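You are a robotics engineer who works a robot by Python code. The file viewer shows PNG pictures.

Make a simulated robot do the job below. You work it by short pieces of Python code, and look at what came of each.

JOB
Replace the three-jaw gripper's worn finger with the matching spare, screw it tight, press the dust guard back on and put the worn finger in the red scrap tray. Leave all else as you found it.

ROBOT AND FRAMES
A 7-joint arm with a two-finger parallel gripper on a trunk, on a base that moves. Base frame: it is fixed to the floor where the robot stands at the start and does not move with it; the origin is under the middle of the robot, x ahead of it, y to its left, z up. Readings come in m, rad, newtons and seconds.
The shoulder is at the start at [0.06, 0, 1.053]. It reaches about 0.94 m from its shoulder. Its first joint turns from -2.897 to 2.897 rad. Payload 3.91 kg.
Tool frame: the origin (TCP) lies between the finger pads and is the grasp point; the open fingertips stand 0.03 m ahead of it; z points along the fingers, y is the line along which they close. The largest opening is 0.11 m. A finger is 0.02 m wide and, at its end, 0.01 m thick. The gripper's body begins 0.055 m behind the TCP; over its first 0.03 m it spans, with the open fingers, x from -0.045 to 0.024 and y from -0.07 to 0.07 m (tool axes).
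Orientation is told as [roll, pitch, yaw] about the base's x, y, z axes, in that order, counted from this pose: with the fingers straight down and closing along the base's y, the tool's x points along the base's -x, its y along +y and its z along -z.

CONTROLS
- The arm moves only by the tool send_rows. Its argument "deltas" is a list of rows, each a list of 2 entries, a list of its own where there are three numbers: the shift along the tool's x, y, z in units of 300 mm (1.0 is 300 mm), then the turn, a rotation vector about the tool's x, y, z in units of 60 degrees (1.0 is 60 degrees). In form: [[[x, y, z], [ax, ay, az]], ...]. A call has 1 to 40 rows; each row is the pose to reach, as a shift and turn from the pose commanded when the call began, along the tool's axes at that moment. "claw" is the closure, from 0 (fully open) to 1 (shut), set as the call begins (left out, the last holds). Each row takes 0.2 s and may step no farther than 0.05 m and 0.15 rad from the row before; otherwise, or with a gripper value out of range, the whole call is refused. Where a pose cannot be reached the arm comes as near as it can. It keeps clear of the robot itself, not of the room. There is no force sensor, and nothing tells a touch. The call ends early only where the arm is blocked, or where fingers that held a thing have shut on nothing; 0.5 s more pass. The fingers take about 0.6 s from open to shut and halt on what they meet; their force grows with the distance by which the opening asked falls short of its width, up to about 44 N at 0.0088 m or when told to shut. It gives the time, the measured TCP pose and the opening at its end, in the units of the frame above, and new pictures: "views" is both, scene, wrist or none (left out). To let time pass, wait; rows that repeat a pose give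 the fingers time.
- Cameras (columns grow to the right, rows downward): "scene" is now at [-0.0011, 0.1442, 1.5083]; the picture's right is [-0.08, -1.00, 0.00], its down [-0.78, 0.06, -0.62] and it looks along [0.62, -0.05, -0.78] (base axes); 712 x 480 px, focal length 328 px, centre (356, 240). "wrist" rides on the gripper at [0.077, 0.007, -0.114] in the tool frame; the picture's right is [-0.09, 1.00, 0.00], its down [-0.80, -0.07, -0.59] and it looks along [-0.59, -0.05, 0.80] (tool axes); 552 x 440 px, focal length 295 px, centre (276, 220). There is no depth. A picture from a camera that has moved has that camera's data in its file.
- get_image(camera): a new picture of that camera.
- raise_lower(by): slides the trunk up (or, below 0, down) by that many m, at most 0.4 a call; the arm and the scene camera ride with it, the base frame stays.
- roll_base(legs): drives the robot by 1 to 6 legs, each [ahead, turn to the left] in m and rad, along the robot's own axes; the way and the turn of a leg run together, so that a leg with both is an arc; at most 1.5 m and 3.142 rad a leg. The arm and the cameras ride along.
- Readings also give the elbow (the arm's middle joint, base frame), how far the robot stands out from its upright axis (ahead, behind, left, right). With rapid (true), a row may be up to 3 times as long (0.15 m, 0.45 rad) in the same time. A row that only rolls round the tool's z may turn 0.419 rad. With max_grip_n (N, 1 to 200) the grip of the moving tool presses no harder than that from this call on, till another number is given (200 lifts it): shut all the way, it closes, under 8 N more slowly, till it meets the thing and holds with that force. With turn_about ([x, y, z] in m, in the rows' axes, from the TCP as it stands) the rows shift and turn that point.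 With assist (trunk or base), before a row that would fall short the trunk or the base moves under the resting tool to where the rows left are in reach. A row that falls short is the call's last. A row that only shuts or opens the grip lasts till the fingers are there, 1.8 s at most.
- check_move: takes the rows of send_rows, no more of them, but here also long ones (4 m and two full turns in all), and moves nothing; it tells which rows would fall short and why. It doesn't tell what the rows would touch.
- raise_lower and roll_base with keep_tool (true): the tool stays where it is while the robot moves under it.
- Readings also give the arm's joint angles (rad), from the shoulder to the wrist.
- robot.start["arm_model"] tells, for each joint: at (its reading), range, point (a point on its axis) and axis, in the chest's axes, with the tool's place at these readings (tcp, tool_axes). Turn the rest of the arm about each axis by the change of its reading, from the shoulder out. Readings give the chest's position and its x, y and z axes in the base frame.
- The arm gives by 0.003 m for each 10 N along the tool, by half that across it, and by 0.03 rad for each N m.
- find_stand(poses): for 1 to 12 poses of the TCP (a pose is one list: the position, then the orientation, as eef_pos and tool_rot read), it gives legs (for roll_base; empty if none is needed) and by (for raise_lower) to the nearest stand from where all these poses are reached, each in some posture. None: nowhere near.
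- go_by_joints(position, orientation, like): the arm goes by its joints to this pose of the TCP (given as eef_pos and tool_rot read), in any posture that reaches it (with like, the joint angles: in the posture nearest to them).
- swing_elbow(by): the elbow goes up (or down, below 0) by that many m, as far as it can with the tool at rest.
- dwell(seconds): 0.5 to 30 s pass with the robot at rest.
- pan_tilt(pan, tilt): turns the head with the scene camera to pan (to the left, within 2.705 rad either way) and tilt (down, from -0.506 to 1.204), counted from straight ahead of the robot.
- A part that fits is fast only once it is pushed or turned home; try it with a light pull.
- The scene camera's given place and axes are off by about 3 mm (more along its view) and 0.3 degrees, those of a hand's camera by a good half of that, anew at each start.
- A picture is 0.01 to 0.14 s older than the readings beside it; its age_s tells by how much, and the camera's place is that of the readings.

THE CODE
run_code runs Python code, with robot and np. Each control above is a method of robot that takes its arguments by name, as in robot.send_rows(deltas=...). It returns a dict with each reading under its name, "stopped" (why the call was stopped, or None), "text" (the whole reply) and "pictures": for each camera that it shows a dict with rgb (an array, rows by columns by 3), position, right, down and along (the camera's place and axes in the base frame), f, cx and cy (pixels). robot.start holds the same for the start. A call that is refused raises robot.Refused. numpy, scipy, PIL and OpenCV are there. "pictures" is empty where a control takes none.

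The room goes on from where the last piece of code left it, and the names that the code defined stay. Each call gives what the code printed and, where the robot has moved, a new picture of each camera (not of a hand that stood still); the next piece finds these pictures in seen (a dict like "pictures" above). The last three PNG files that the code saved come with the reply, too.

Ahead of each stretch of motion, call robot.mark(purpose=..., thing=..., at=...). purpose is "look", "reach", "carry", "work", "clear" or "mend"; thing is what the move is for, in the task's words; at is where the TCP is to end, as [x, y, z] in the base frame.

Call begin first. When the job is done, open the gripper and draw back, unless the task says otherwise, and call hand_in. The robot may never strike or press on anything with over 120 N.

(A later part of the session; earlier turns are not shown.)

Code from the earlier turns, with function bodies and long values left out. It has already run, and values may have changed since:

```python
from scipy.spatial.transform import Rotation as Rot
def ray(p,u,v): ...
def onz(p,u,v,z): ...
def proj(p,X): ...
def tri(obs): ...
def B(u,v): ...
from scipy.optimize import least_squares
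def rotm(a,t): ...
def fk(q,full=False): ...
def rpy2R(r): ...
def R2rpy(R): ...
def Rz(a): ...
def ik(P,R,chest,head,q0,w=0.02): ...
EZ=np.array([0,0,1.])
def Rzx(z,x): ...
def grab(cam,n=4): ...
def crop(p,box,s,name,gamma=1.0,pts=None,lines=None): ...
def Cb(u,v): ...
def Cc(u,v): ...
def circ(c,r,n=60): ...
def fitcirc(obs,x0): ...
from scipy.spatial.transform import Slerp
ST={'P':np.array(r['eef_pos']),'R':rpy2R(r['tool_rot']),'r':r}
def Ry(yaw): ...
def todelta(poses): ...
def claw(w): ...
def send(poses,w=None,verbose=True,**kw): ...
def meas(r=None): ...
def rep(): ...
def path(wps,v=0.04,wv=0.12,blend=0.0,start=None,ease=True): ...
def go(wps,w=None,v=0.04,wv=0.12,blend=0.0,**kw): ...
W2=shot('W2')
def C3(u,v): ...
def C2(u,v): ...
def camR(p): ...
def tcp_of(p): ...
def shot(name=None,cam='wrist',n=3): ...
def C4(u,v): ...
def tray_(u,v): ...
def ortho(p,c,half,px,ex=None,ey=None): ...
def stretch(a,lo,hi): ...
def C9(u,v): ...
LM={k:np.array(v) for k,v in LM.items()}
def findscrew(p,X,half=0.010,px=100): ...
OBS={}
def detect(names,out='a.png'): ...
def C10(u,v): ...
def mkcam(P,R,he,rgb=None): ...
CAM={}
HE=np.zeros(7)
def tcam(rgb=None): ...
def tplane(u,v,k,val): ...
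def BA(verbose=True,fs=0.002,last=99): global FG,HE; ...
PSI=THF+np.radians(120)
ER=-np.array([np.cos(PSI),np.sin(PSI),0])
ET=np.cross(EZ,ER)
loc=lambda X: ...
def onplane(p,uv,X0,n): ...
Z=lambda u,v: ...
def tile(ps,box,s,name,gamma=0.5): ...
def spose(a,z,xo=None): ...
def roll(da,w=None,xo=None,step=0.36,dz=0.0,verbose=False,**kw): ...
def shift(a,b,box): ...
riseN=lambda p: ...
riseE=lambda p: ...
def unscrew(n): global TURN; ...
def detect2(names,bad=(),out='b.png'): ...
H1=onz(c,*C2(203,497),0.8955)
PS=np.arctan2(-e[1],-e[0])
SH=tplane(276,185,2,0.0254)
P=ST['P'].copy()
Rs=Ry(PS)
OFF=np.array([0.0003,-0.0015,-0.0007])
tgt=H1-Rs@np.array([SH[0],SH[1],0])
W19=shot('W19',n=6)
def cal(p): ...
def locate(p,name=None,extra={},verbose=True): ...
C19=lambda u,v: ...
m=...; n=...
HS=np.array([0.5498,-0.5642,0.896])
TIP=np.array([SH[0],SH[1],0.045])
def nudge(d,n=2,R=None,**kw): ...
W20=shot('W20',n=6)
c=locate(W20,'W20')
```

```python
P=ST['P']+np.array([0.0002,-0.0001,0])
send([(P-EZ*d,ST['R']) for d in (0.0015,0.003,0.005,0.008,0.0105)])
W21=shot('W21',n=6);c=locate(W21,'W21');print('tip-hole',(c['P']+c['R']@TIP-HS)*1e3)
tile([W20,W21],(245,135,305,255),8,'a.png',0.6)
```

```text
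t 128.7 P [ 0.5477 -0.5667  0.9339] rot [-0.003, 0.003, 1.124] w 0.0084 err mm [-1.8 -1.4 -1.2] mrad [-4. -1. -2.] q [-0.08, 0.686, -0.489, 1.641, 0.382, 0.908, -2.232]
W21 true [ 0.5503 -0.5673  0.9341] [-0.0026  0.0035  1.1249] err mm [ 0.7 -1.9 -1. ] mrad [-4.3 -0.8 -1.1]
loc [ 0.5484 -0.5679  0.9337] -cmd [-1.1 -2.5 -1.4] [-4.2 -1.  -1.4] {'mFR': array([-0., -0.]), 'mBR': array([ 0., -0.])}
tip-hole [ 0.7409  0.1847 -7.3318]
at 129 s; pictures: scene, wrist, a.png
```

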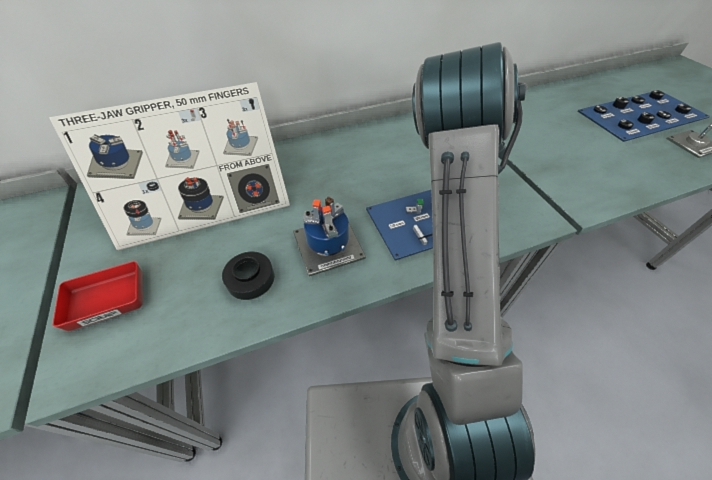

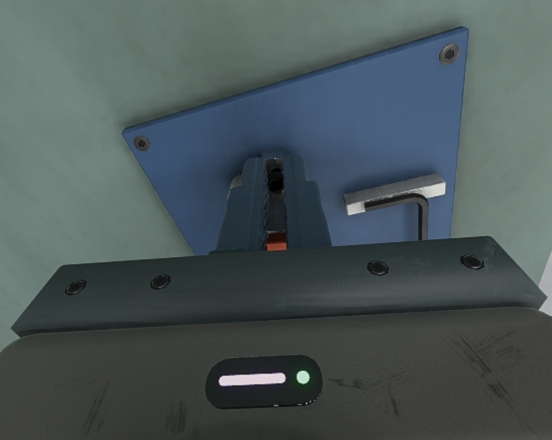

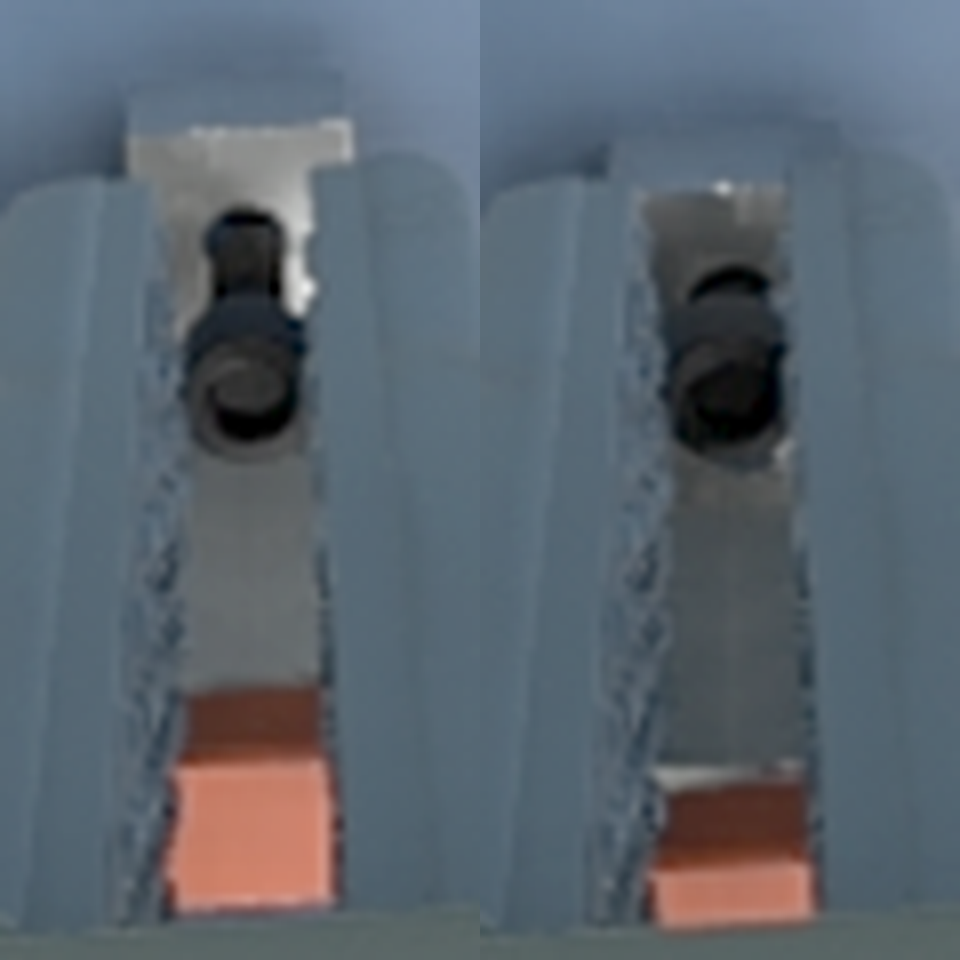

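```python
robot.mark(purpose="clear",thing="screw",at=list(ST['P']+EZ*0.04))
P=ST['P'].copy()
send([(P,ST['R'])]+path([(P+EZ*0.04,ST['R'])],v=0.025),w=0.032)
W22=shot('W22',n=6);c22=locate(W22,'W22')
crop(W22,(235,110,315,230),8,'a.png',0.6)
BA(last=1)
SC=LM['scr'];CEN=(LM['pFL']+LM['pBR'])/2;print(loc(SC))
def L2W(r_,t_,z):
    X=CEN+ER*r_+ET*t_;X[2]=z;return X
GW=L2W(0.018,0,1.017)
robot.mark(purpose="reach",thing="worn finger",at=list(GW))
go([(P+EZ*0.09,ST['R']),(L2W(0.05,0,1.068)-OFF,Ry(PSI)),(L2W(0.018,0,1.058)-OFF,Ry(PSI))],blend=0.8)
W23=shot('W23',n=6);c=locate(W23,'W23');print(loc(c['P']))
crop(W23,(215,90,335,230),7,'b.png',0.7)
```

```text
t 130.2 P [ 0.5493 -0.5675  0.9739] rot [0.0, -0.002, 1.124] w 0.0323 err mm [-0.2 -2.2 -1.2] mrad [ 2. -1. -2.] q [-0.084, 0.634, -0.499, 1.6, 0.346, 0.998, -2.204]
W22 true [ 0.5515 -0.5681  0.9743] [ 0.0002 -0.0017  1.1238] err mm [ 2.  -2.8 -0.8] mrad [ 1.6 -0.6 -2.1]
loc [ 0.5493 -0.5686  0.9739] -cmd [-0.2 -3.3 -1.2] [ 1.5 -0.4 -2. ] {'mFR': array([ 0., -0.]), 'mBR': array([ 0. , -0.1])}
he [-2.786  -0.8806  2.7396 -3.6817 -2.1994  0.6105  2.0421] sd [0.3679 0.1903 0.4578 0.8593 1.3912 1.0165 1.8632] [0.0094 0.001 ]
W22 [ 0.5499 -0.5681  0.9744] -cam [-1.6  0.   0.1] -eef [ 0.6 -0.6  0.5] -cmd [ 0.4 -2.8 -0.7] [-0.  -0.1  0.2]
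{'pFL': array([ 0.5898, -0.1719,  0.8899]), 'pFR': array([ 0.5583, -0.2897,  0.8899]), 'pBL': array([ 0.7077, -0.2036,  0.8899]), 'pBR': array([ 0.6762, -0.3212,  0.8899]), 'mFL': array([ 0.5089, -0.3572,  0.8881]), 'mBL': array([ 0.6653, -0.3993,  0.8882]), 'mFR': array([ 0.4514, -0.5718,  0.8881]), 'mBR': array([ 0.6081, -0.6139,  0.8881]), 'scr': array([ 0.643 , -0.2841,  0.9871]), 'crk': array([ 0.6365, -0.2665,  1.0229])}
big {('W9', 'scr'): array([0.4 , 0.56]), ('W10', 'crk'): array([-0.52,  0.18])}
[ 38.8  -0.  987.1]
t 133.1 P [ 0.6366 -0.2651  1.056 ] rot [0.002, -0.002, 1.831] w 0.0323 err mm [-0.7 -2.6 -2.7] mrad [ 1.  2. -2.] q [-0.597, 0.321, -0.305, 1.782, 0.11, 1.058, -2.138]
W23 true [ 0.6395 -0.2656  1.0577] [ 0.002  -0.0015  1.8312] err mm [ 2.2 -3.2 -1. ] mrad [ 1.   2.3 -1.3]
loc [ 0.638  -0.2652  1.0572] -cmd [ 0.7 -2.7 -1.5] [ 1.2  2.4 -0.8] {'pFR': array([ 0. , -0.1]), 'pBL': array([0.1, 0.1]), 'pBR': array([-0.1,  0. ]), 'mFL': array([ 0.1, -0. ])}
[  19.3    0.  1057.2]
at 133 s; pictures: scene, wrist, a.png, b.png
```

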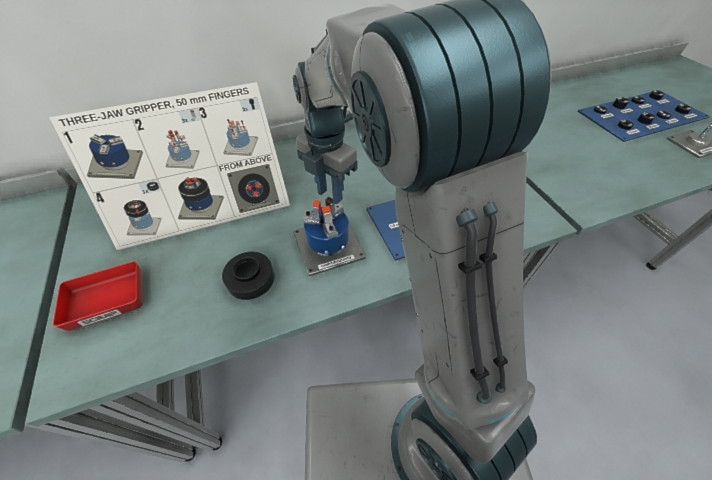

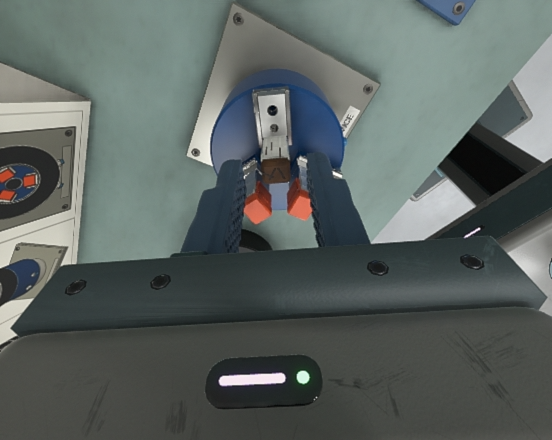

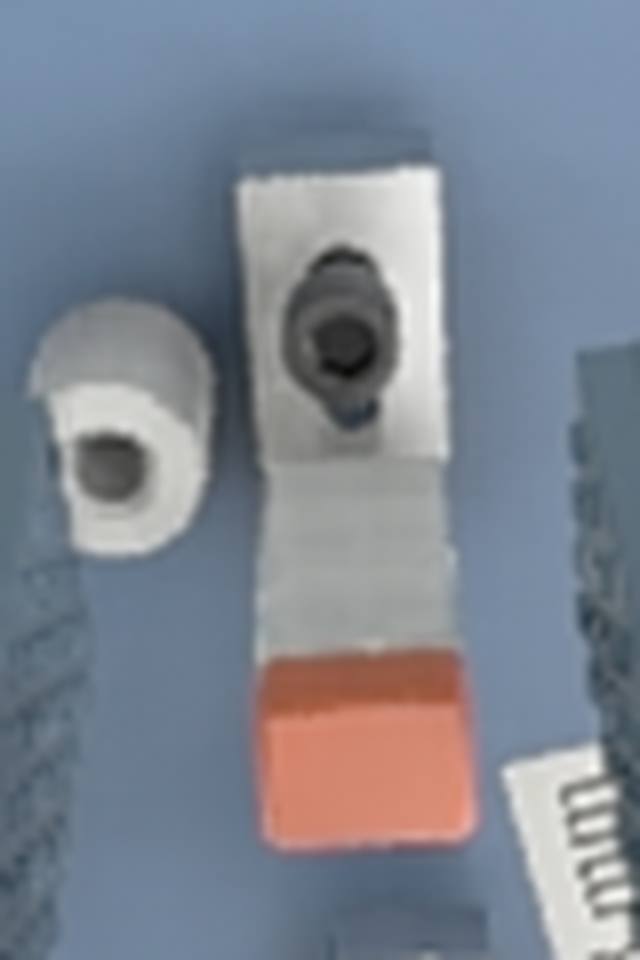

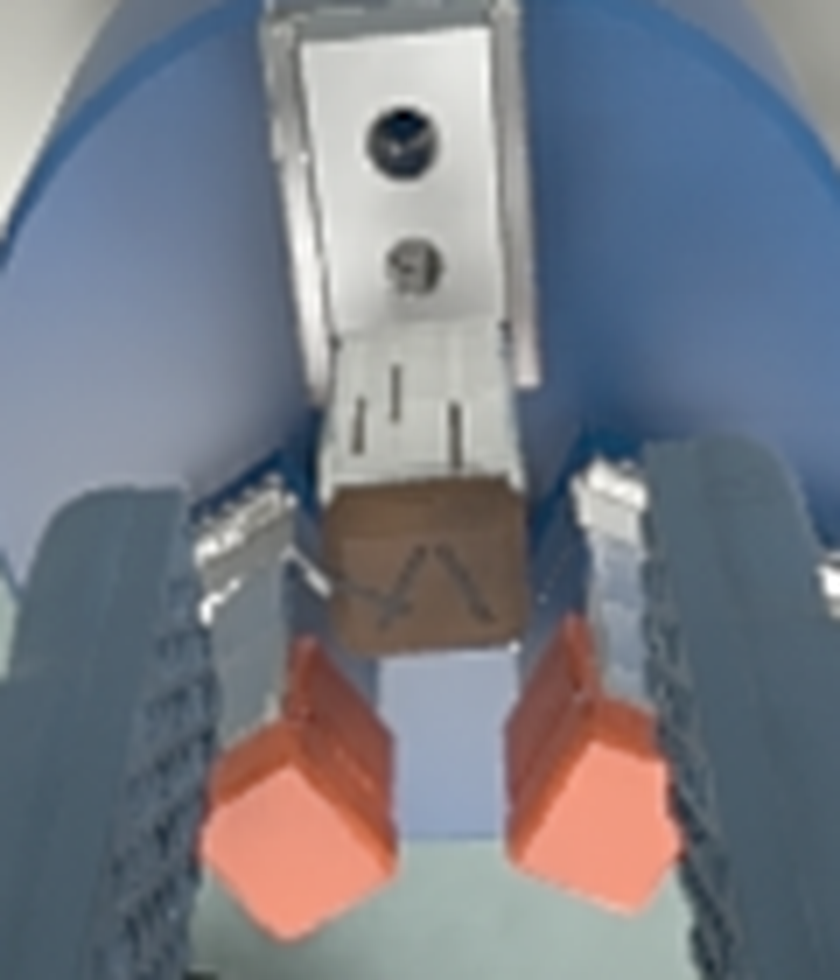

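```python
C23=lambda u,v:(215+u/7,90+v/7)
print('caps',[loc(onz(c,*C23(*q),1.0225)) for q in [(295,760),(597,738),(345,655),(525,640),(425,535)]])
print('foot',[loc(onz(c,*C23(*q),0.9815)) for q in [(300,42),(492,26),(403,143),(413,266),(420,328)]])
go([(GW-np.array([0.0005,-0.0022,-0.0012]),Ry(PSI))],v=0.02,w=0.028)
W24=shot('W24',n=6);c=locate(W24,'W24');print(loc(c['P']))
send([(ST['P'],ST['R'])],w=0)
W25=shot('W25',n=6);c=locate(W25,'W25');print(loc(c['P']))
tile([W24,W25],(235,115,315,245),7,'a.png',0.7)
```

```text
caps [array([   1.3,   12.3, 1022.5]), array([   1.1,  -12.8, 1022.5]), array([  10.9,    7. , 1022.5]), array([  10.9,   -7.5, 1022.5]), array([  20.9,   -0.3, 1022.5])]
foot [array([ 47.8,   7.8, 981.5]), array([ 47.6,  -8.7, 981.5]), array([ 38.6,  -0.2, 981.5]), array([ 27.6,  -0. , 981.5]), array([ 21.7,  -0.1, 981.5])]
t 134.3 P [ 0.637  -0.2646  1.0165] rot [0.004, -0.003, 1.831] w 0.0283 err mm [-0.1 -2.8 -1.7] mrad [ 2.  5. -2.] q [-0.614, 0.372, -0.33, 1.841, 0.145, 0.956, -2.168]
W24 true [ 0.6388 -0.2652  1.0176] [ 0.0038 -0.0042  1.8329] err mm [ 1.7 -3.4 -0.6] mrad [3.1 4.7 0.3]
loc [ 0.6376 -0.2649  1.0166] -cmd [ 0.5 -3.1 -1.6] [ 2.9  4.8 -0.5] {'pFL': array([-3.3,  0.6]), 'pFR': array([-0. , -0.2]), 'pBL': array([ 0.4, -0. ]), 'pBR': array([0.2, 0. ]), 'mFL': array([-0.1, -0.1])}
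[  18.9   -0.3 1016.6]
t 134.8 P [ 0.6373 -0.2654  1.0165] rot [0.004, -0.002, 1.831] w 0.0151 err mm [ 0.2 -3.6 -1.7] mrad [ 1.  4. -2.] q [-0.614, 0.374, -0.33, 1.838, 0.145, 0.958, -2.168]
W25 true [ 0.6389 -0.2663  1.0172] [ 0.0045 -0.0016  1.8313] err mm [ 1.8 -4.5 -1. ] mrad [ 0.4  4.8 -1.3]
loc [ 0.6384 -0.2652  1.0166] -cmd [ 1.2 -3.5 -1.6] [ 1.1  4.2 -0.8] {'pFR': array([-0. , -0.1]), 'pBL': array([-0.,  0.]), 'pBR': array([0.1, 0.1]), 'mFL': array([-0.1, -0.1])}
[  19.4    0.4 1016.6]
at 135 s; pictures: scene, wrist, a.png
```

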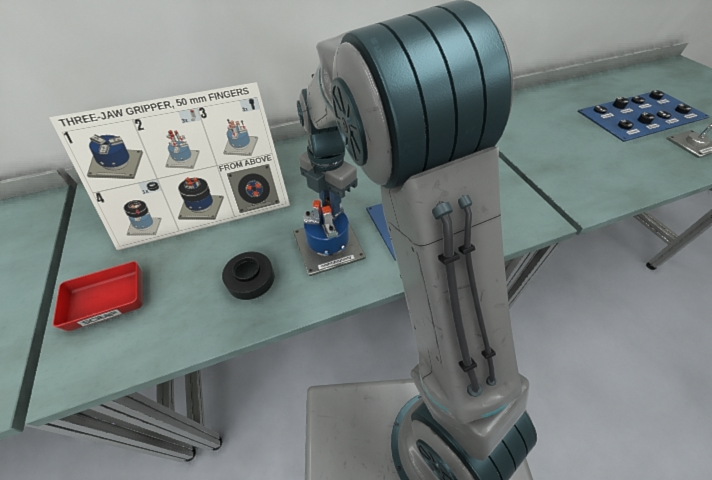

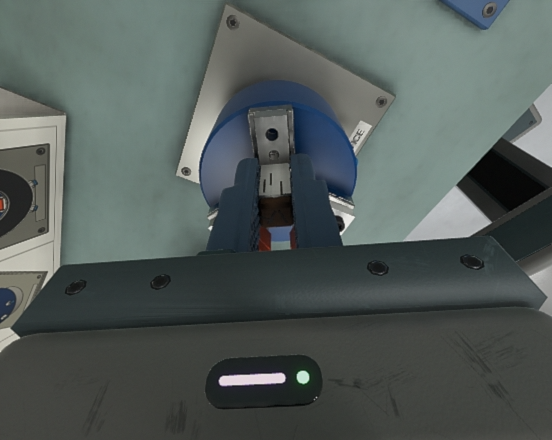

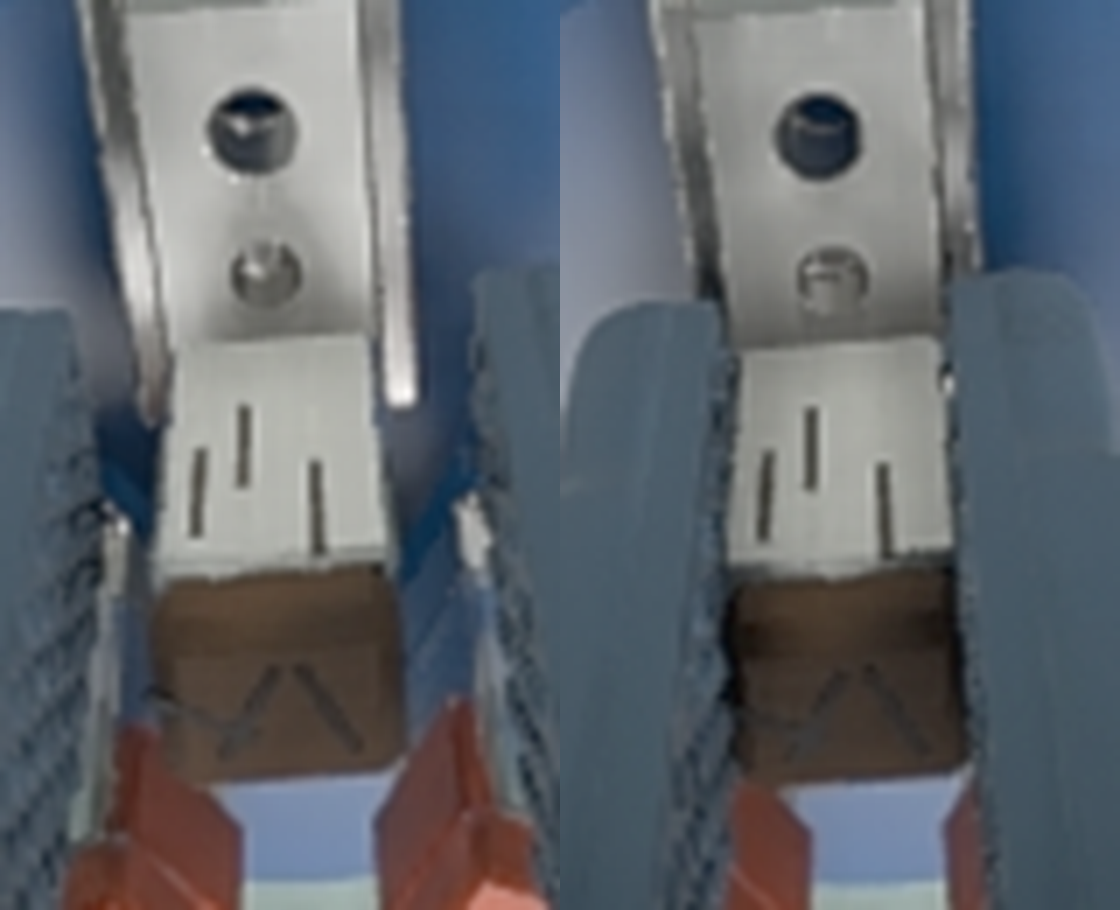

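```python
OBS.pop(('W24','pFL'),None)
WORN_CMD=(ST['P'].copy(),ST['R'].copy())
print(onz(CAM['W2'],*C2(525,535),0.896))
robot.mark(purpose="work",thing="worn finger",at=list(ST['P']+EZ*0.04))
P=ST['P'].copy()
send([(P+EZ*d+ER*e,ST['R']) for d,e in ((0.002,0),(0.005,0),(0.009,0),(0.015,0),(0.026,0.001),(0.04,0.003))])
W26=shot('W26',n=6);c=locate(W26,'W26');print(loc(c['P']))
tile([W25,W26],(235,75,315,235),6,'a.png',0.7)
```

```text
[ 0.6015 -0.4672  0.896 ]
t 136.4 P [ 0.6375 -0.2686  1.0572] rot [0.002, -0.002, 1.831] w 0.0151 err mm [-0.4 -3.9 -1. ] mrad [ 1.  2. -2.] q [-0.609, 0.325, -0.33, 1.778, 0.12, 1.061, -2.152]
W26 true [ 0.6402 -0.2683  1.0578] [ 0.0014 -0.0028  1.8309] err mm [ 2.2 -3.6 -0.4] mrad [ 2.3  2.  -1.7]
loc [ 0.6378 -0.2684  1.0576] -cmd [-0.1 -3.7 -0.6] [2.1 2.5 0.2] {'pFR': array([-0.1, -0. ]), 'pBL': array([0.6, 0.8]), 'pBR': array([-0. , -0.2]), 'mFL': array([-0. , -0.1])}
[  22.3   -0.9 1057.6]
at 136 s; pictures: scene, wrist, a.png
```

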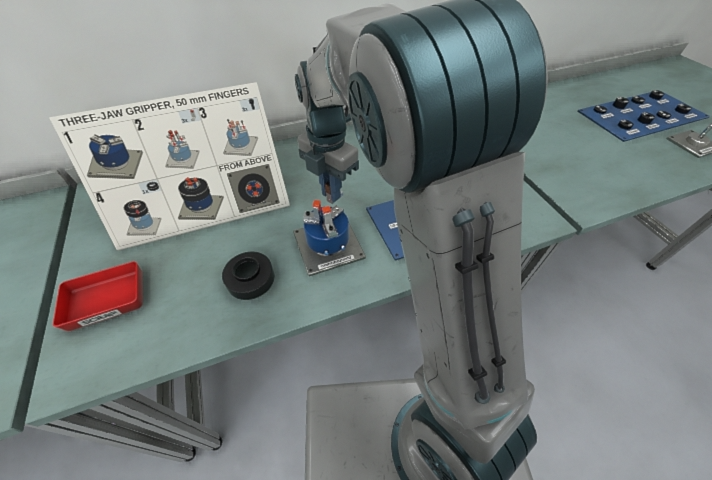

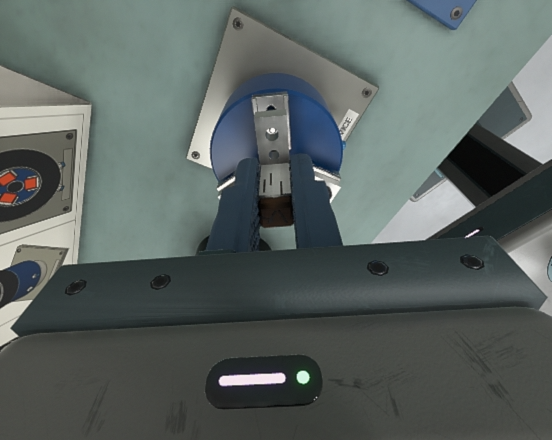

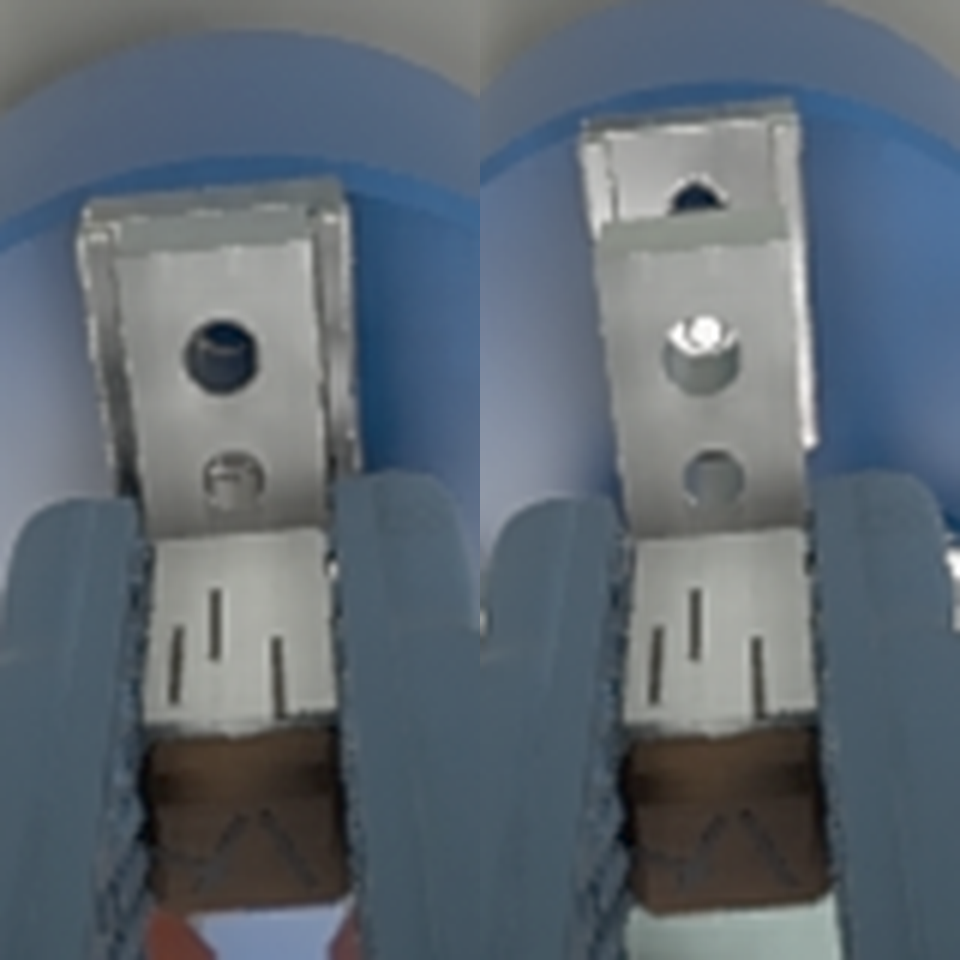

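```python
OBS.pop(('W26','pBL'),None)
c=CAM['W22']
a,b=onz(c,*C19(237,182),0.8962),onz(c,*C19(441,166),0.8962);pb=onz(c,*C19(355,460),0.8962);m=(a+b)/2
n=(pb-m);print(np.linalg.norm(n));n/=np.linalg.norm(n);PS=np.arctan2(n[1],n[0]);print(PS,m,pb)
for z in (0.898,0.902,0.906):
    t=onz(c,*C19(113,466),z);rr=np.linalg.norm(onz(c,*C19(207,466),z)-t);bt=onz(c,*C19(120,298),0.8875);print(z,t,rr,np.linalg.norm((bt-t)[:2]),(t-pb)@n,(t-pb)@np.cross(EZ,n))
WP=np.array([0.615,-0.415,0.9316]);OFF=np.array([0.0,-0.0028,-0.0012])
robot.mark(purpose="carry",thing="worn finger",at=list(WP))
P=ST['P'].copy()
ps=path([(P+ER*0.05,Ry(PSI-0.1)),(WP-OFF+EZ*0.08,Ry(PS)),(WP-OFF+EZ*0.008,Ry(PS))],blend=1.0)+[(WP-OFF+EZ*d,Ry(PS)) for d in (0.003,-0.0005)]
send(ps)
W27=shot('W27');c=locate(W27,'W27')
WORN_PARK=(ST['P'].copy(),ST['R'].copy())
```

```text
0.025780197579261796
1.0931385729347995 [ 0.5462 -0.5716  0.8962] [ 0.5581 -0.5487  0.8962]
0.898 [ 0.5761 -0.5599  0.898 ] 0.008219937867749053 0.011069248923116337 -0.0015987928746513526 -0.021136847078682332
0.902 [ 0.5748 -0.5614  0.902 ] 0.008044888049922722 0.009043222089512075 -0.0035886819945360696 -0.020636391655976014
0.906 [ 0.5734 -0.5629  0.906 ] 0.007869838232096542 0.007032189451207139 -0.005578571114420834 -0.020135936233269845
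t 139.4 P [ 0.6132 -0.4144  0.9322] rot [0.003, -0.002, 1.095] w 0.0151 err mm [-1.8 -2.2 -0.1] mrad [3. 2. 2.] q [-0.4, 0.597, -0.471, 1.805, 0.354, 0.829, -1.899]
W27 true [ 0.6153 -0.414   0.9321] [ 0.006  -0.0023  1.0942] err mm [ 0.3 -1.8 -0.2] mrad [4.8 4.3 1.1]
loc [ 0.6147 -0.4145  0.9317] -cmd [-0.3 -2.3 -0.6] [3.8 2.8 1.5] {'mFL': array([-0.1, -0. ])}
at 139 s; pictures: scene, wrist
```

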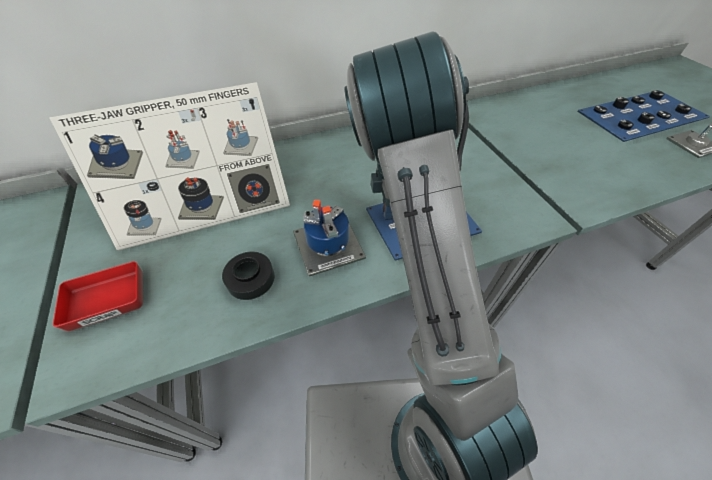

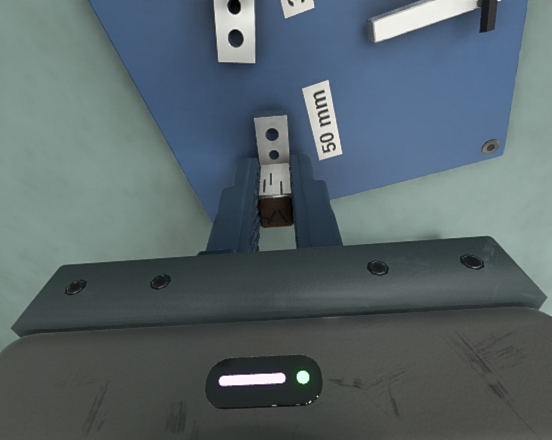

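```python
robot.mark(purpose="clear",thing="worn finger",at=list(ST['P']+EZ*0.05))
send([(ST['P'],ST['R'])],w=0.03,verbose=False)
GS=pb+n*0.0035;GS[2]=0.939;NS=n.copy();PB=pb.copy()
robot.mark(purpose="reach",thing="matching spare finger",at=list(GS))
P=ST['P'].copy()
go([(P+EZ*0.06,ST['R']),(GS-OFF+EZ*0.055,Ry(PS)),(GS-OFF+EZ*0.034,Ry(PS))],blend=0.5)
W28=shot('W28',n=6);c=locate(W28,'W28');print(c['R'].T@(GS-c['P']))
crop(W28,(215,90,335,230),7,'a.png',0.7,pts=[proj(c,PB),proj(c,a),proj(c,b)],lines=[proj(c,circ([0.5741,-0.5621,0.904],0.008))])
```

```text
t 142.0 P [ 0.5591 -0.546   0.9733] rot [0.004, -0.003, 1.095] w 0.0303 err mm [-0.6 -3.2 -0.9] mrad [5. 2. 2.] q [-0.129, 0.614, -0.496, 1.635, 0.337, 0.983, -2.133]
W28 true [ 0.5601 -0.5462  0.9726] [ 0.0034 -0.0029  1.0958] err mm [ 0.4 -3.4 -1.6] mrad [4.2 1.7 2.7]
loc [ 0.5594 -0.546   0.9729] -cmd [-0.3 -3.1 -1.3] [4.4 2.  2.2] {'mBR': array([ 0., -0.])}
[-0.0003 -0.0002  0.0339]
at 142 s; pictures: scene, wrist, a.png
```

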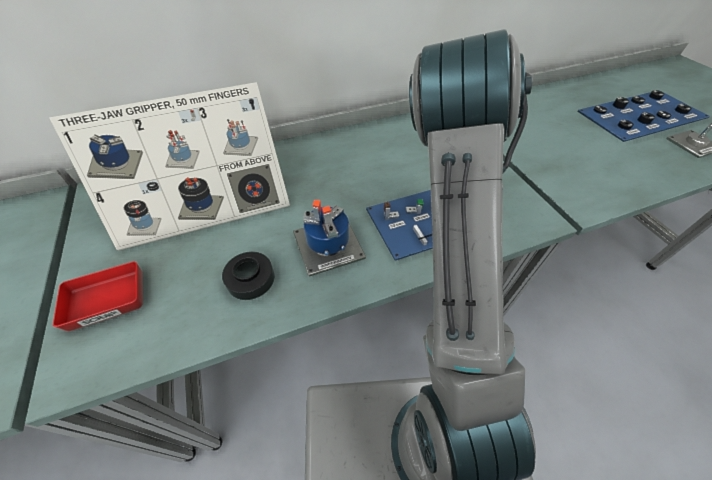

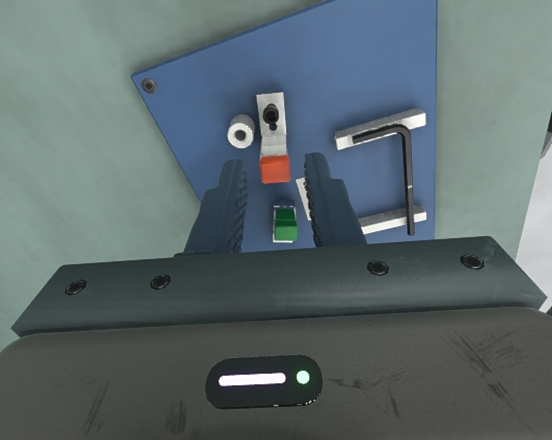

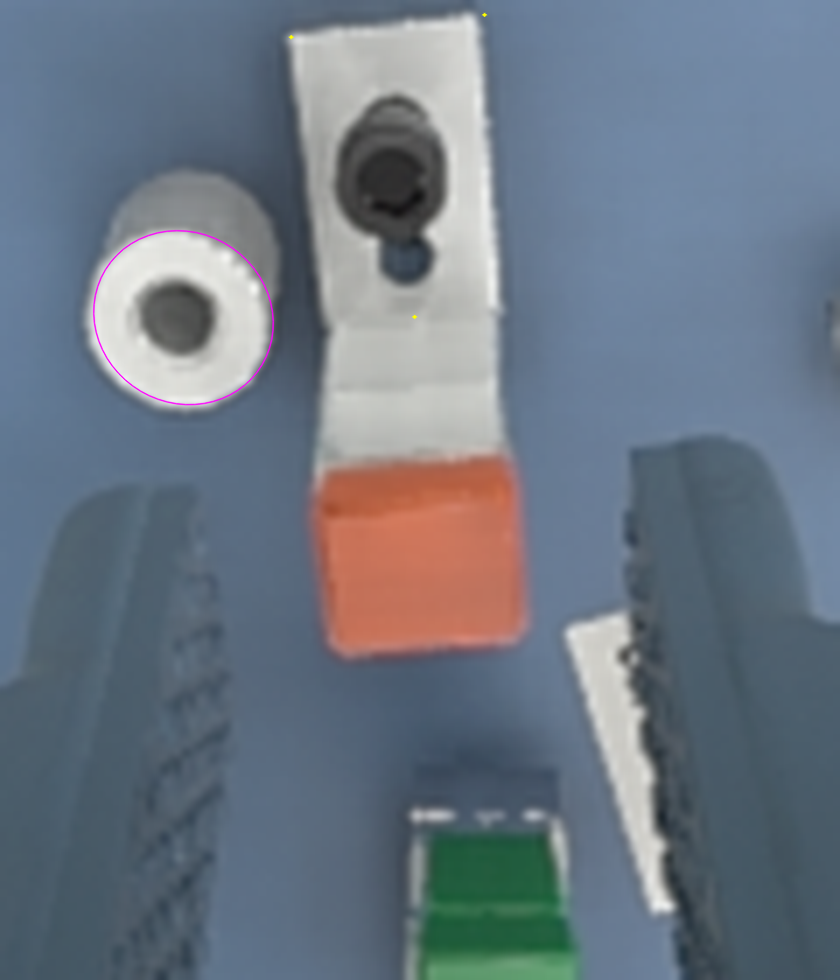

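```python
print('cap top',onplane(c,C23(420,508),PB+NS*0.0008,NS))
go([(GS-OFF,Ry(PS))],v=0.02)
send([(ST['P'],ST['R'])],w=0)
W29=shot('W29',n=6);c29=locate(W29,'W29');print(c29['R'].T@(PB-c29['P']))
robot.mark(purpose="carry",thing="matching spare finger",at=list(L2W(0.018,0,1.024)))
P=ST['P'].copy()
send([(P+EZ*d,ST['R']) for d in (0.003,0.009,0.02,0.035)])
W30=shot('W30',n=6)
tile([W25,W29,W30],(235,95,315,235),6,'a.png',0.7)
```

```text
cap top [ 0.5583 -0.5479  0.9349]
t 143.1 P [ 0.5584 -0.545   0.9397] rot [0.004, -0.002, 1.095] w 0.0303 err mm [-1.3 -2.2 -0.5] mrad [4. 3. 2.] q [-0.112, 0.658, -0.466, 1.667, 0.358, 0.909, -2.147]
t 143.7 P [ 0.5589 -0.5451  0.9385] rot [0.003, -0.002, 1.095] w 0.015 err mm [-0.8 -2.3 -1.7] mrad [3. 2. 2.] q [-0.112, 0.656, -0.466, 1.67, 0.356, 0.906, -2.147]
W29 true [ 0.5594 -0.5444  0.9394] [ 0.0027 -0.002   1.0954] err mm [-0.3 -1.6 -0.8] mrad [3.  1.5 2.2]
loc [ 0.5588 -0.5446  0.9388] -cmd [-0.9 -1.8 -1.4] [3.2 1.7 2. ] {'mBR': array([ 0., -0.])}
[ 0.004  -0.0014  0.0425]
t 145.0 P [ 0.5593 -0.5466  0.9748] rot [0.004, -0.002, 1.095] w 0.015 err mm [-0.4 -3.8 -0.4] mrad [4. 3. 2.] q [-0.134, 0.616, -0.504, 1.632, 0.342, 0.986, -2.135]
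W30 true [ 0.561  -0.5465  0.9735] [ 0.0054 -0.0013  1.0943] err mm [ 1.3 -3.7 -1.7] mrad [3.6 4.2 1.1]
at 145 s; pictures: scene, wrist, a.png
```

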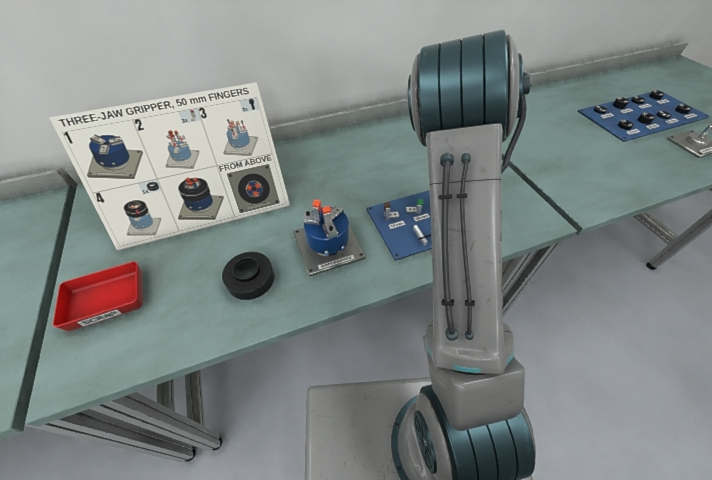

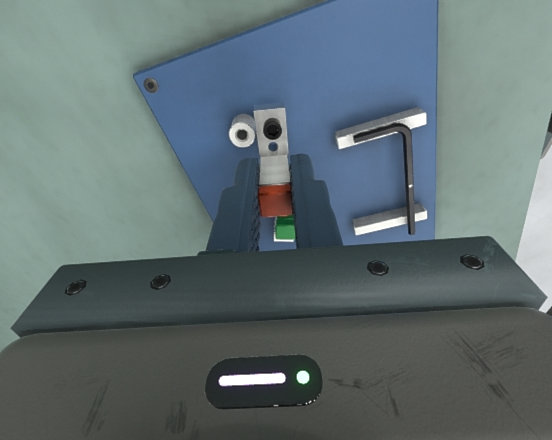

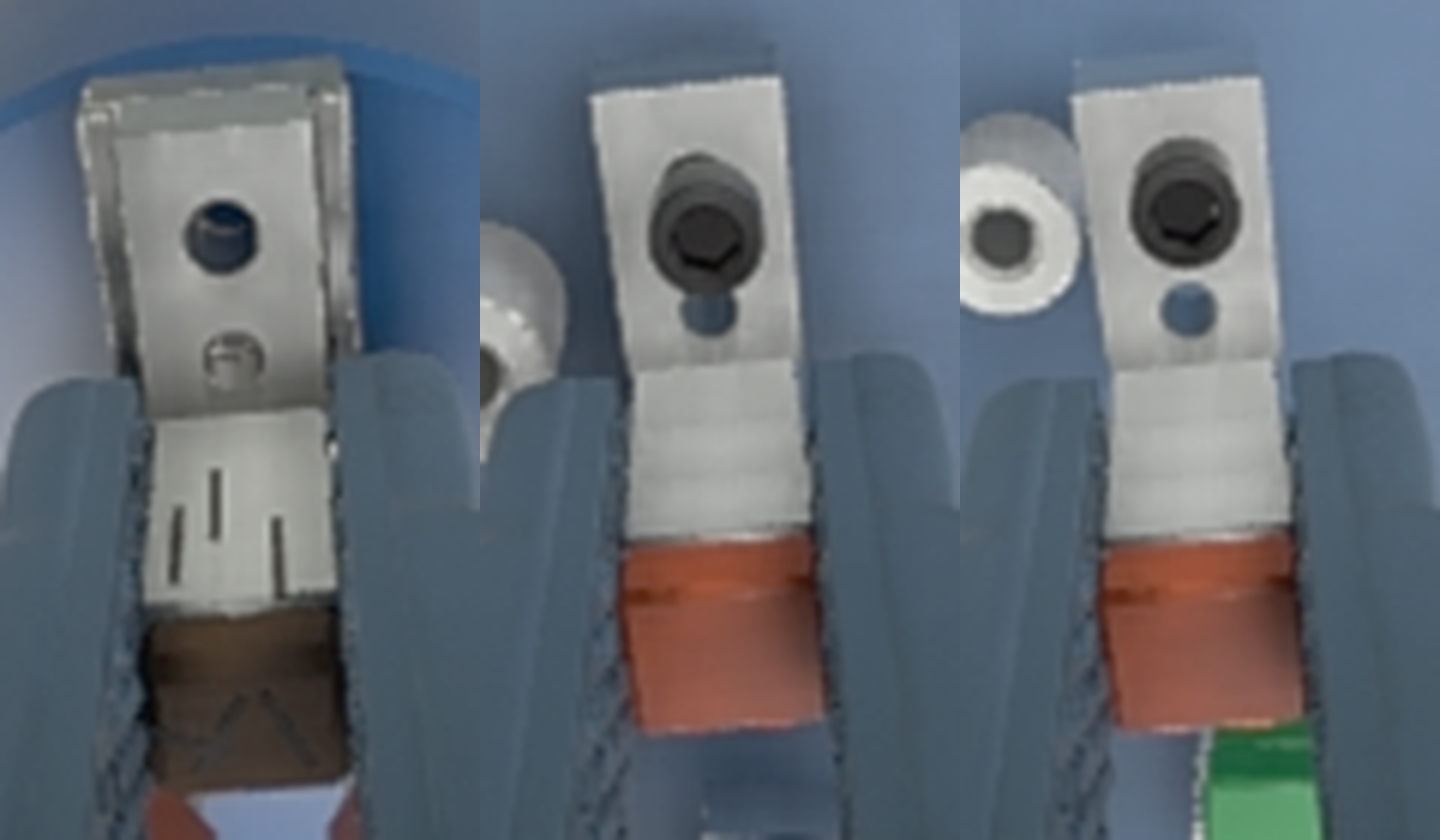

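```python
D=lambda u,v:(235+(u%480)/6,95+v/6)
for nm,z,pts in [('worn',0.0351,[(234,361),(115,137),(310,118),(240,412),(243,612)]),('spare',0.0426,[(1188,310),(1071,93),(1260,75),(1193,364),(1198,540)])]:
    X=[tplane(*D(*q),2,z) for q in pts[:4]];print(nm,X,tplane(*D(*pts[4]),0,X[3][0]))
PH=tplane(*D(1188,310),2,0.0426)
c=CAM['W25'];PIN=c['P']+c['R']@tplane(*D(234,361),2,0.0351);print(loc(PIN))
PIN=L2W(0.0276,0,0.9815)
Rt=Ry(PSI);T=PIN-Rt@PH;print(loc(T))
P=ST['P'].copy()
go([(P+EZ*0.07,ST['R']),(T-OFF+ER*0.05+EZ*0.045,Rt),(T-OFF+EZ*0.035,Rt),(T-OFF+EZ*0.013,Rt)],blend=0.7,v=0.035)
W31=shot('W31',n=6);c=locate(W31,'W31');print(loc(c['P']+c['R']@PH))
tile([W25,W31],(235,85,315,235),6,'a.png',0.7)
```

```text
worn [array([ 0.0081, -0.    ,  0.0351]), array([ 0.0285, -0.0079,  0.0351]), array([0.0286, 0.0081, 0.0351]), array([0.0031, 0.    , 0.0351])] [0.0031 0.0002 0.0013]
spare [array([ 0.0097, -0.0004,  0.0426]), array([ 0.0299, -0.0085,  0.0426]), array([0.0299, 0.0076, 0.0426]), array([ 0.0044, -0.0005,  0.0426])] [ 0.0044 -0.      0.0098]
[ 27.4   0.3 981.4]
[  17.9   -0.4 1024.1]
t 148.2 P [ 0.6375 -0.262   1.0363] rot [-0.001, -0.006, 1.828] w 0.015 err mm [ 0.3 -0.8 -2. ] mrad [ 6.  1. -5.] q [-0.592, 0.342, -0.297, 1.819, 0.124, 1.002, -2.143]
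W31 true [ 0.6389 -0.2636  1.0371] [-0.0015 -0.0079  1.83  ] err mm [ 1.7 -2.4 -1.2] mrad [ 8.   0.6 -2.6]
loc [ 0.6378 -0.263   1.0364] -cmd [ 0.6 -1.9 -1.9] [ 6.9  0.8 -2.9] {'pFR': array([ 0. , -0.2]), 'pBL': array([0.1, 0. ]), 'pBR': array([-0. ,  0.1])}
[ 26.6   0.8 993.7]
at 148 s; pictures: scene, wrist, a.png
```

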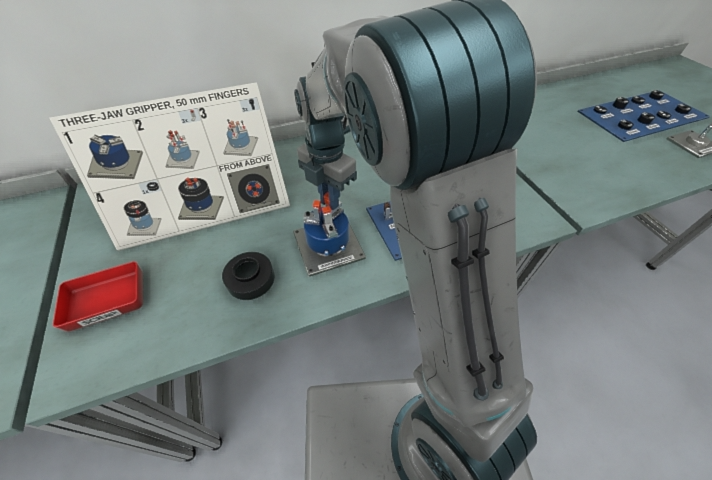

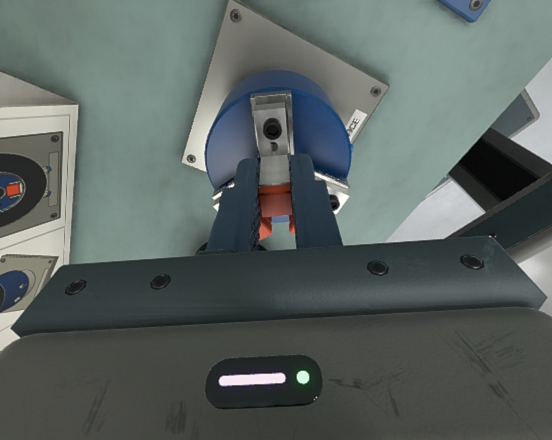

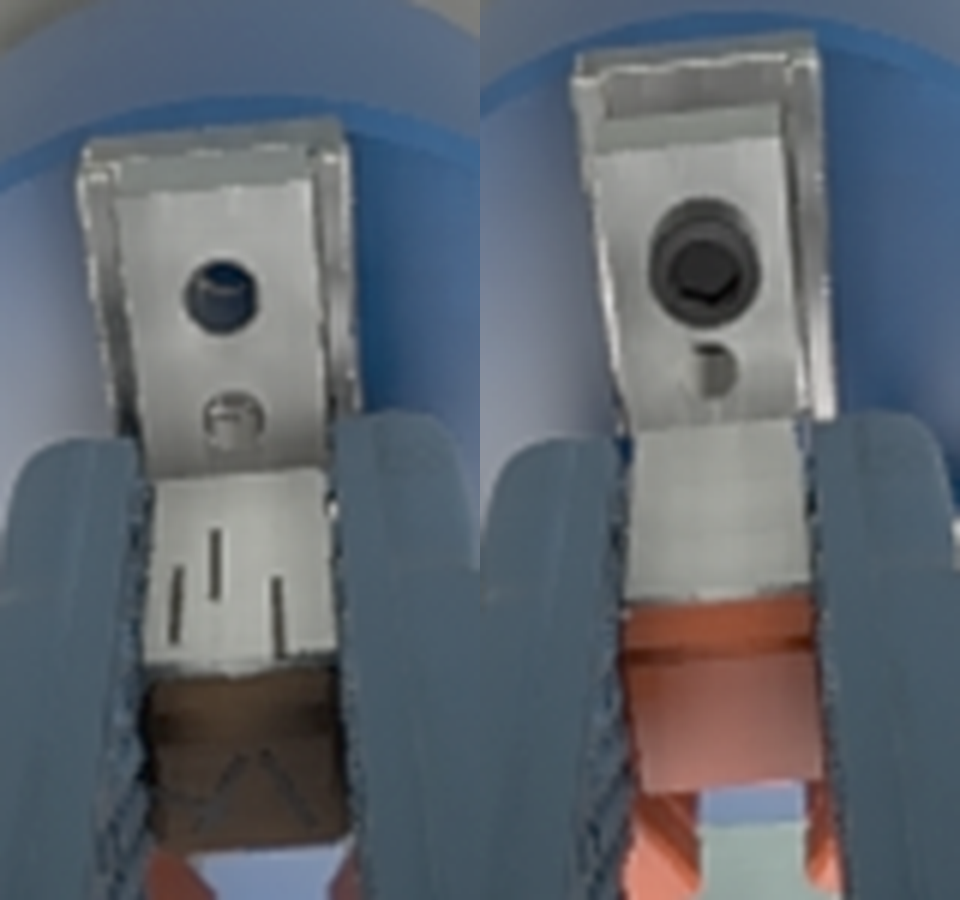

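```python
nudge(ER*0.0009-ET*0.0006-EZ*0.005,2,R=rotm([1.,0,0],-0.004)@Rz(0.002)@ST['R'])
W32=shot('W32',n=6);c=locate(W32,'W32');print(loc(c['P']+c['R']@PH))
tile([W25,W32],(235,85,315,235),6,'a.png',0.7)
```

```text
t 148.9 P [ 0.6362 -0.2647  1.0325] rot [0.006, -0.001, 1.829] w 0.015 err mm [-0.6 -2.5 -0.8] mrad [ 3.  6. -6.] q [-0.593, 0.347, -0.298, 1.822, 0.117, 0.995, -2.14]
W32 true [ 0.6379 -0.2642  1.0325] [ 0.005  -0.0022  1.8277] err mm [ 1.1 -2.  -0.8] mrad [ 4.8  5.3 -6.8]
loc [ 0.637  -0.2641  1.0325] -cmd [ 0.2 -1.9 -0.8] [ 4.3  5.7 -5.5] {'pFR': array([-0., -0.]), 'pBL': array([-0.,  0.]), 'pBR': array([0. , 0.2]), 'mFL': array([ 0. , -0.1])}
[ 27.6  -0.5 989.9]
at 149 s; pictures: scene, wrist, a.png
```

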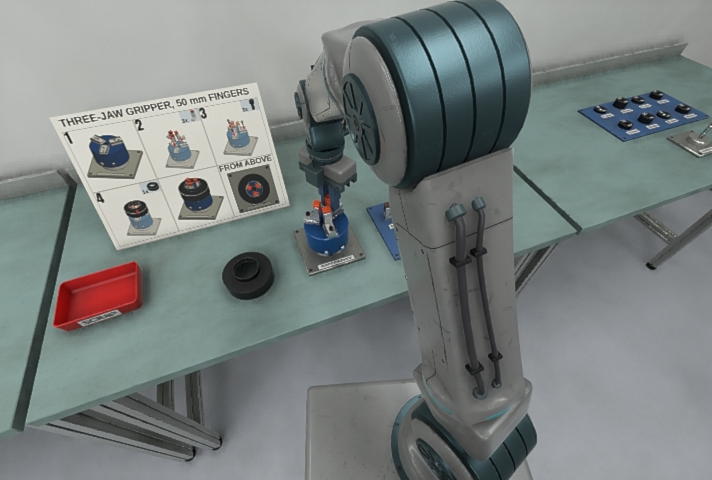

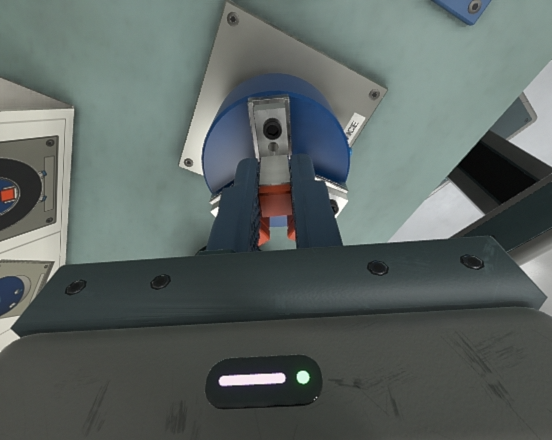

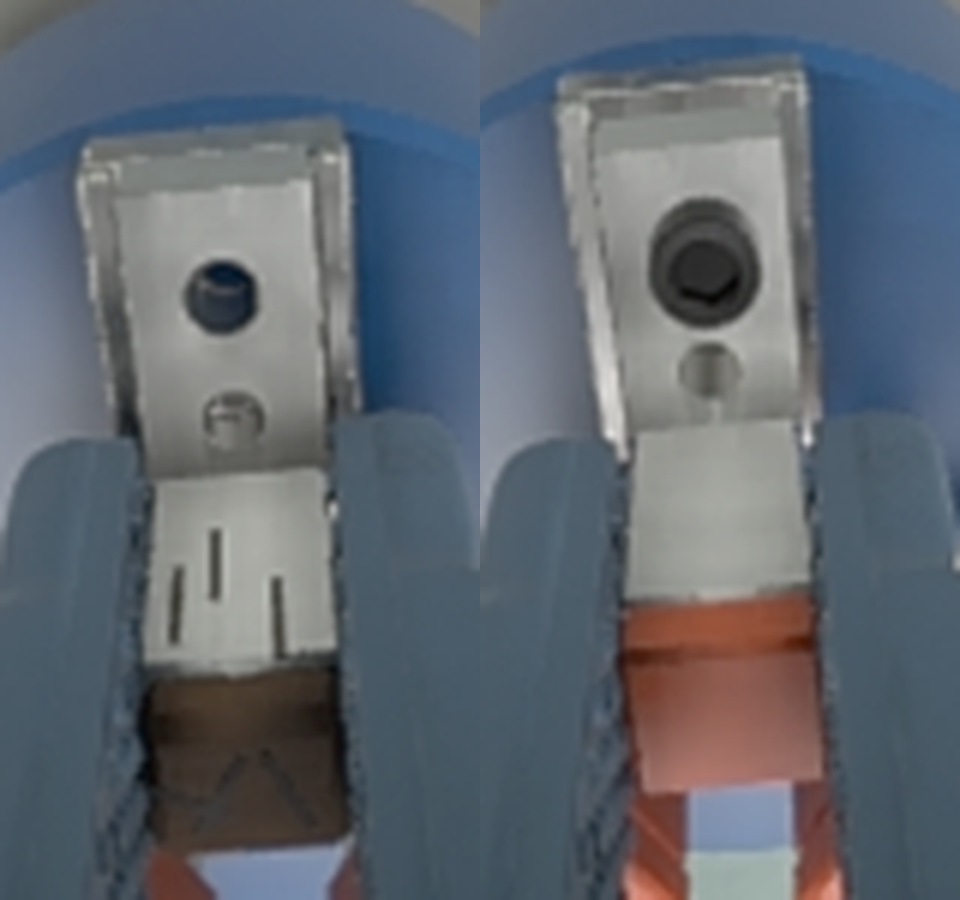

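```python
robot.mark(purpose="work",thing="matching spare finger",at=list(T))
P=ST['P']+ET*0.00045
send([(P-EZ*d,ST['R']) for d in (0.001,0.0025,0.004,0.006,0.008,0.010,0.012)])
W33=shot('W33',n=6);c=locate(W33,'W33');print(loc(c['P']+c['R']@PH))
tile([W25,W32,W33],(235,85,315,235),6,'a.png',0.7)
```

```text
t 150.5 P [ 0.6373 -0.2636  1.0246] rot [0.001, 0.002, 1.832] w 0.015 err mm [ 0.  -1.5  3.3] mrad [ 2.  0. -3.] q [-0.59, 0.36, -0.293, 1.833, 0.119, 0.967, -2.142]
W33 true [ 0.6384 -0.2645  1.025 ] [0.0016 0.0053 1.8309] err mm [ 1.1 -2.4  3.7] mrad [-1.5  0.1 -3.7]
loc [ 0.6378 -0.2643  1.0244] -cmd [ 0.5 -2.2  3.1] [ 0.   0.3 -3.7] {'pFR': array([ 0.1, -0.1]), 'pBL': array([ 0. , -0.1]), 'pBR': array([-0., -0.]), 'mFL': array([-0.1,  0.1])}
[ 28.2   0.4 981.8]
at 151 s; pictures: scene, wrist, a.png
```

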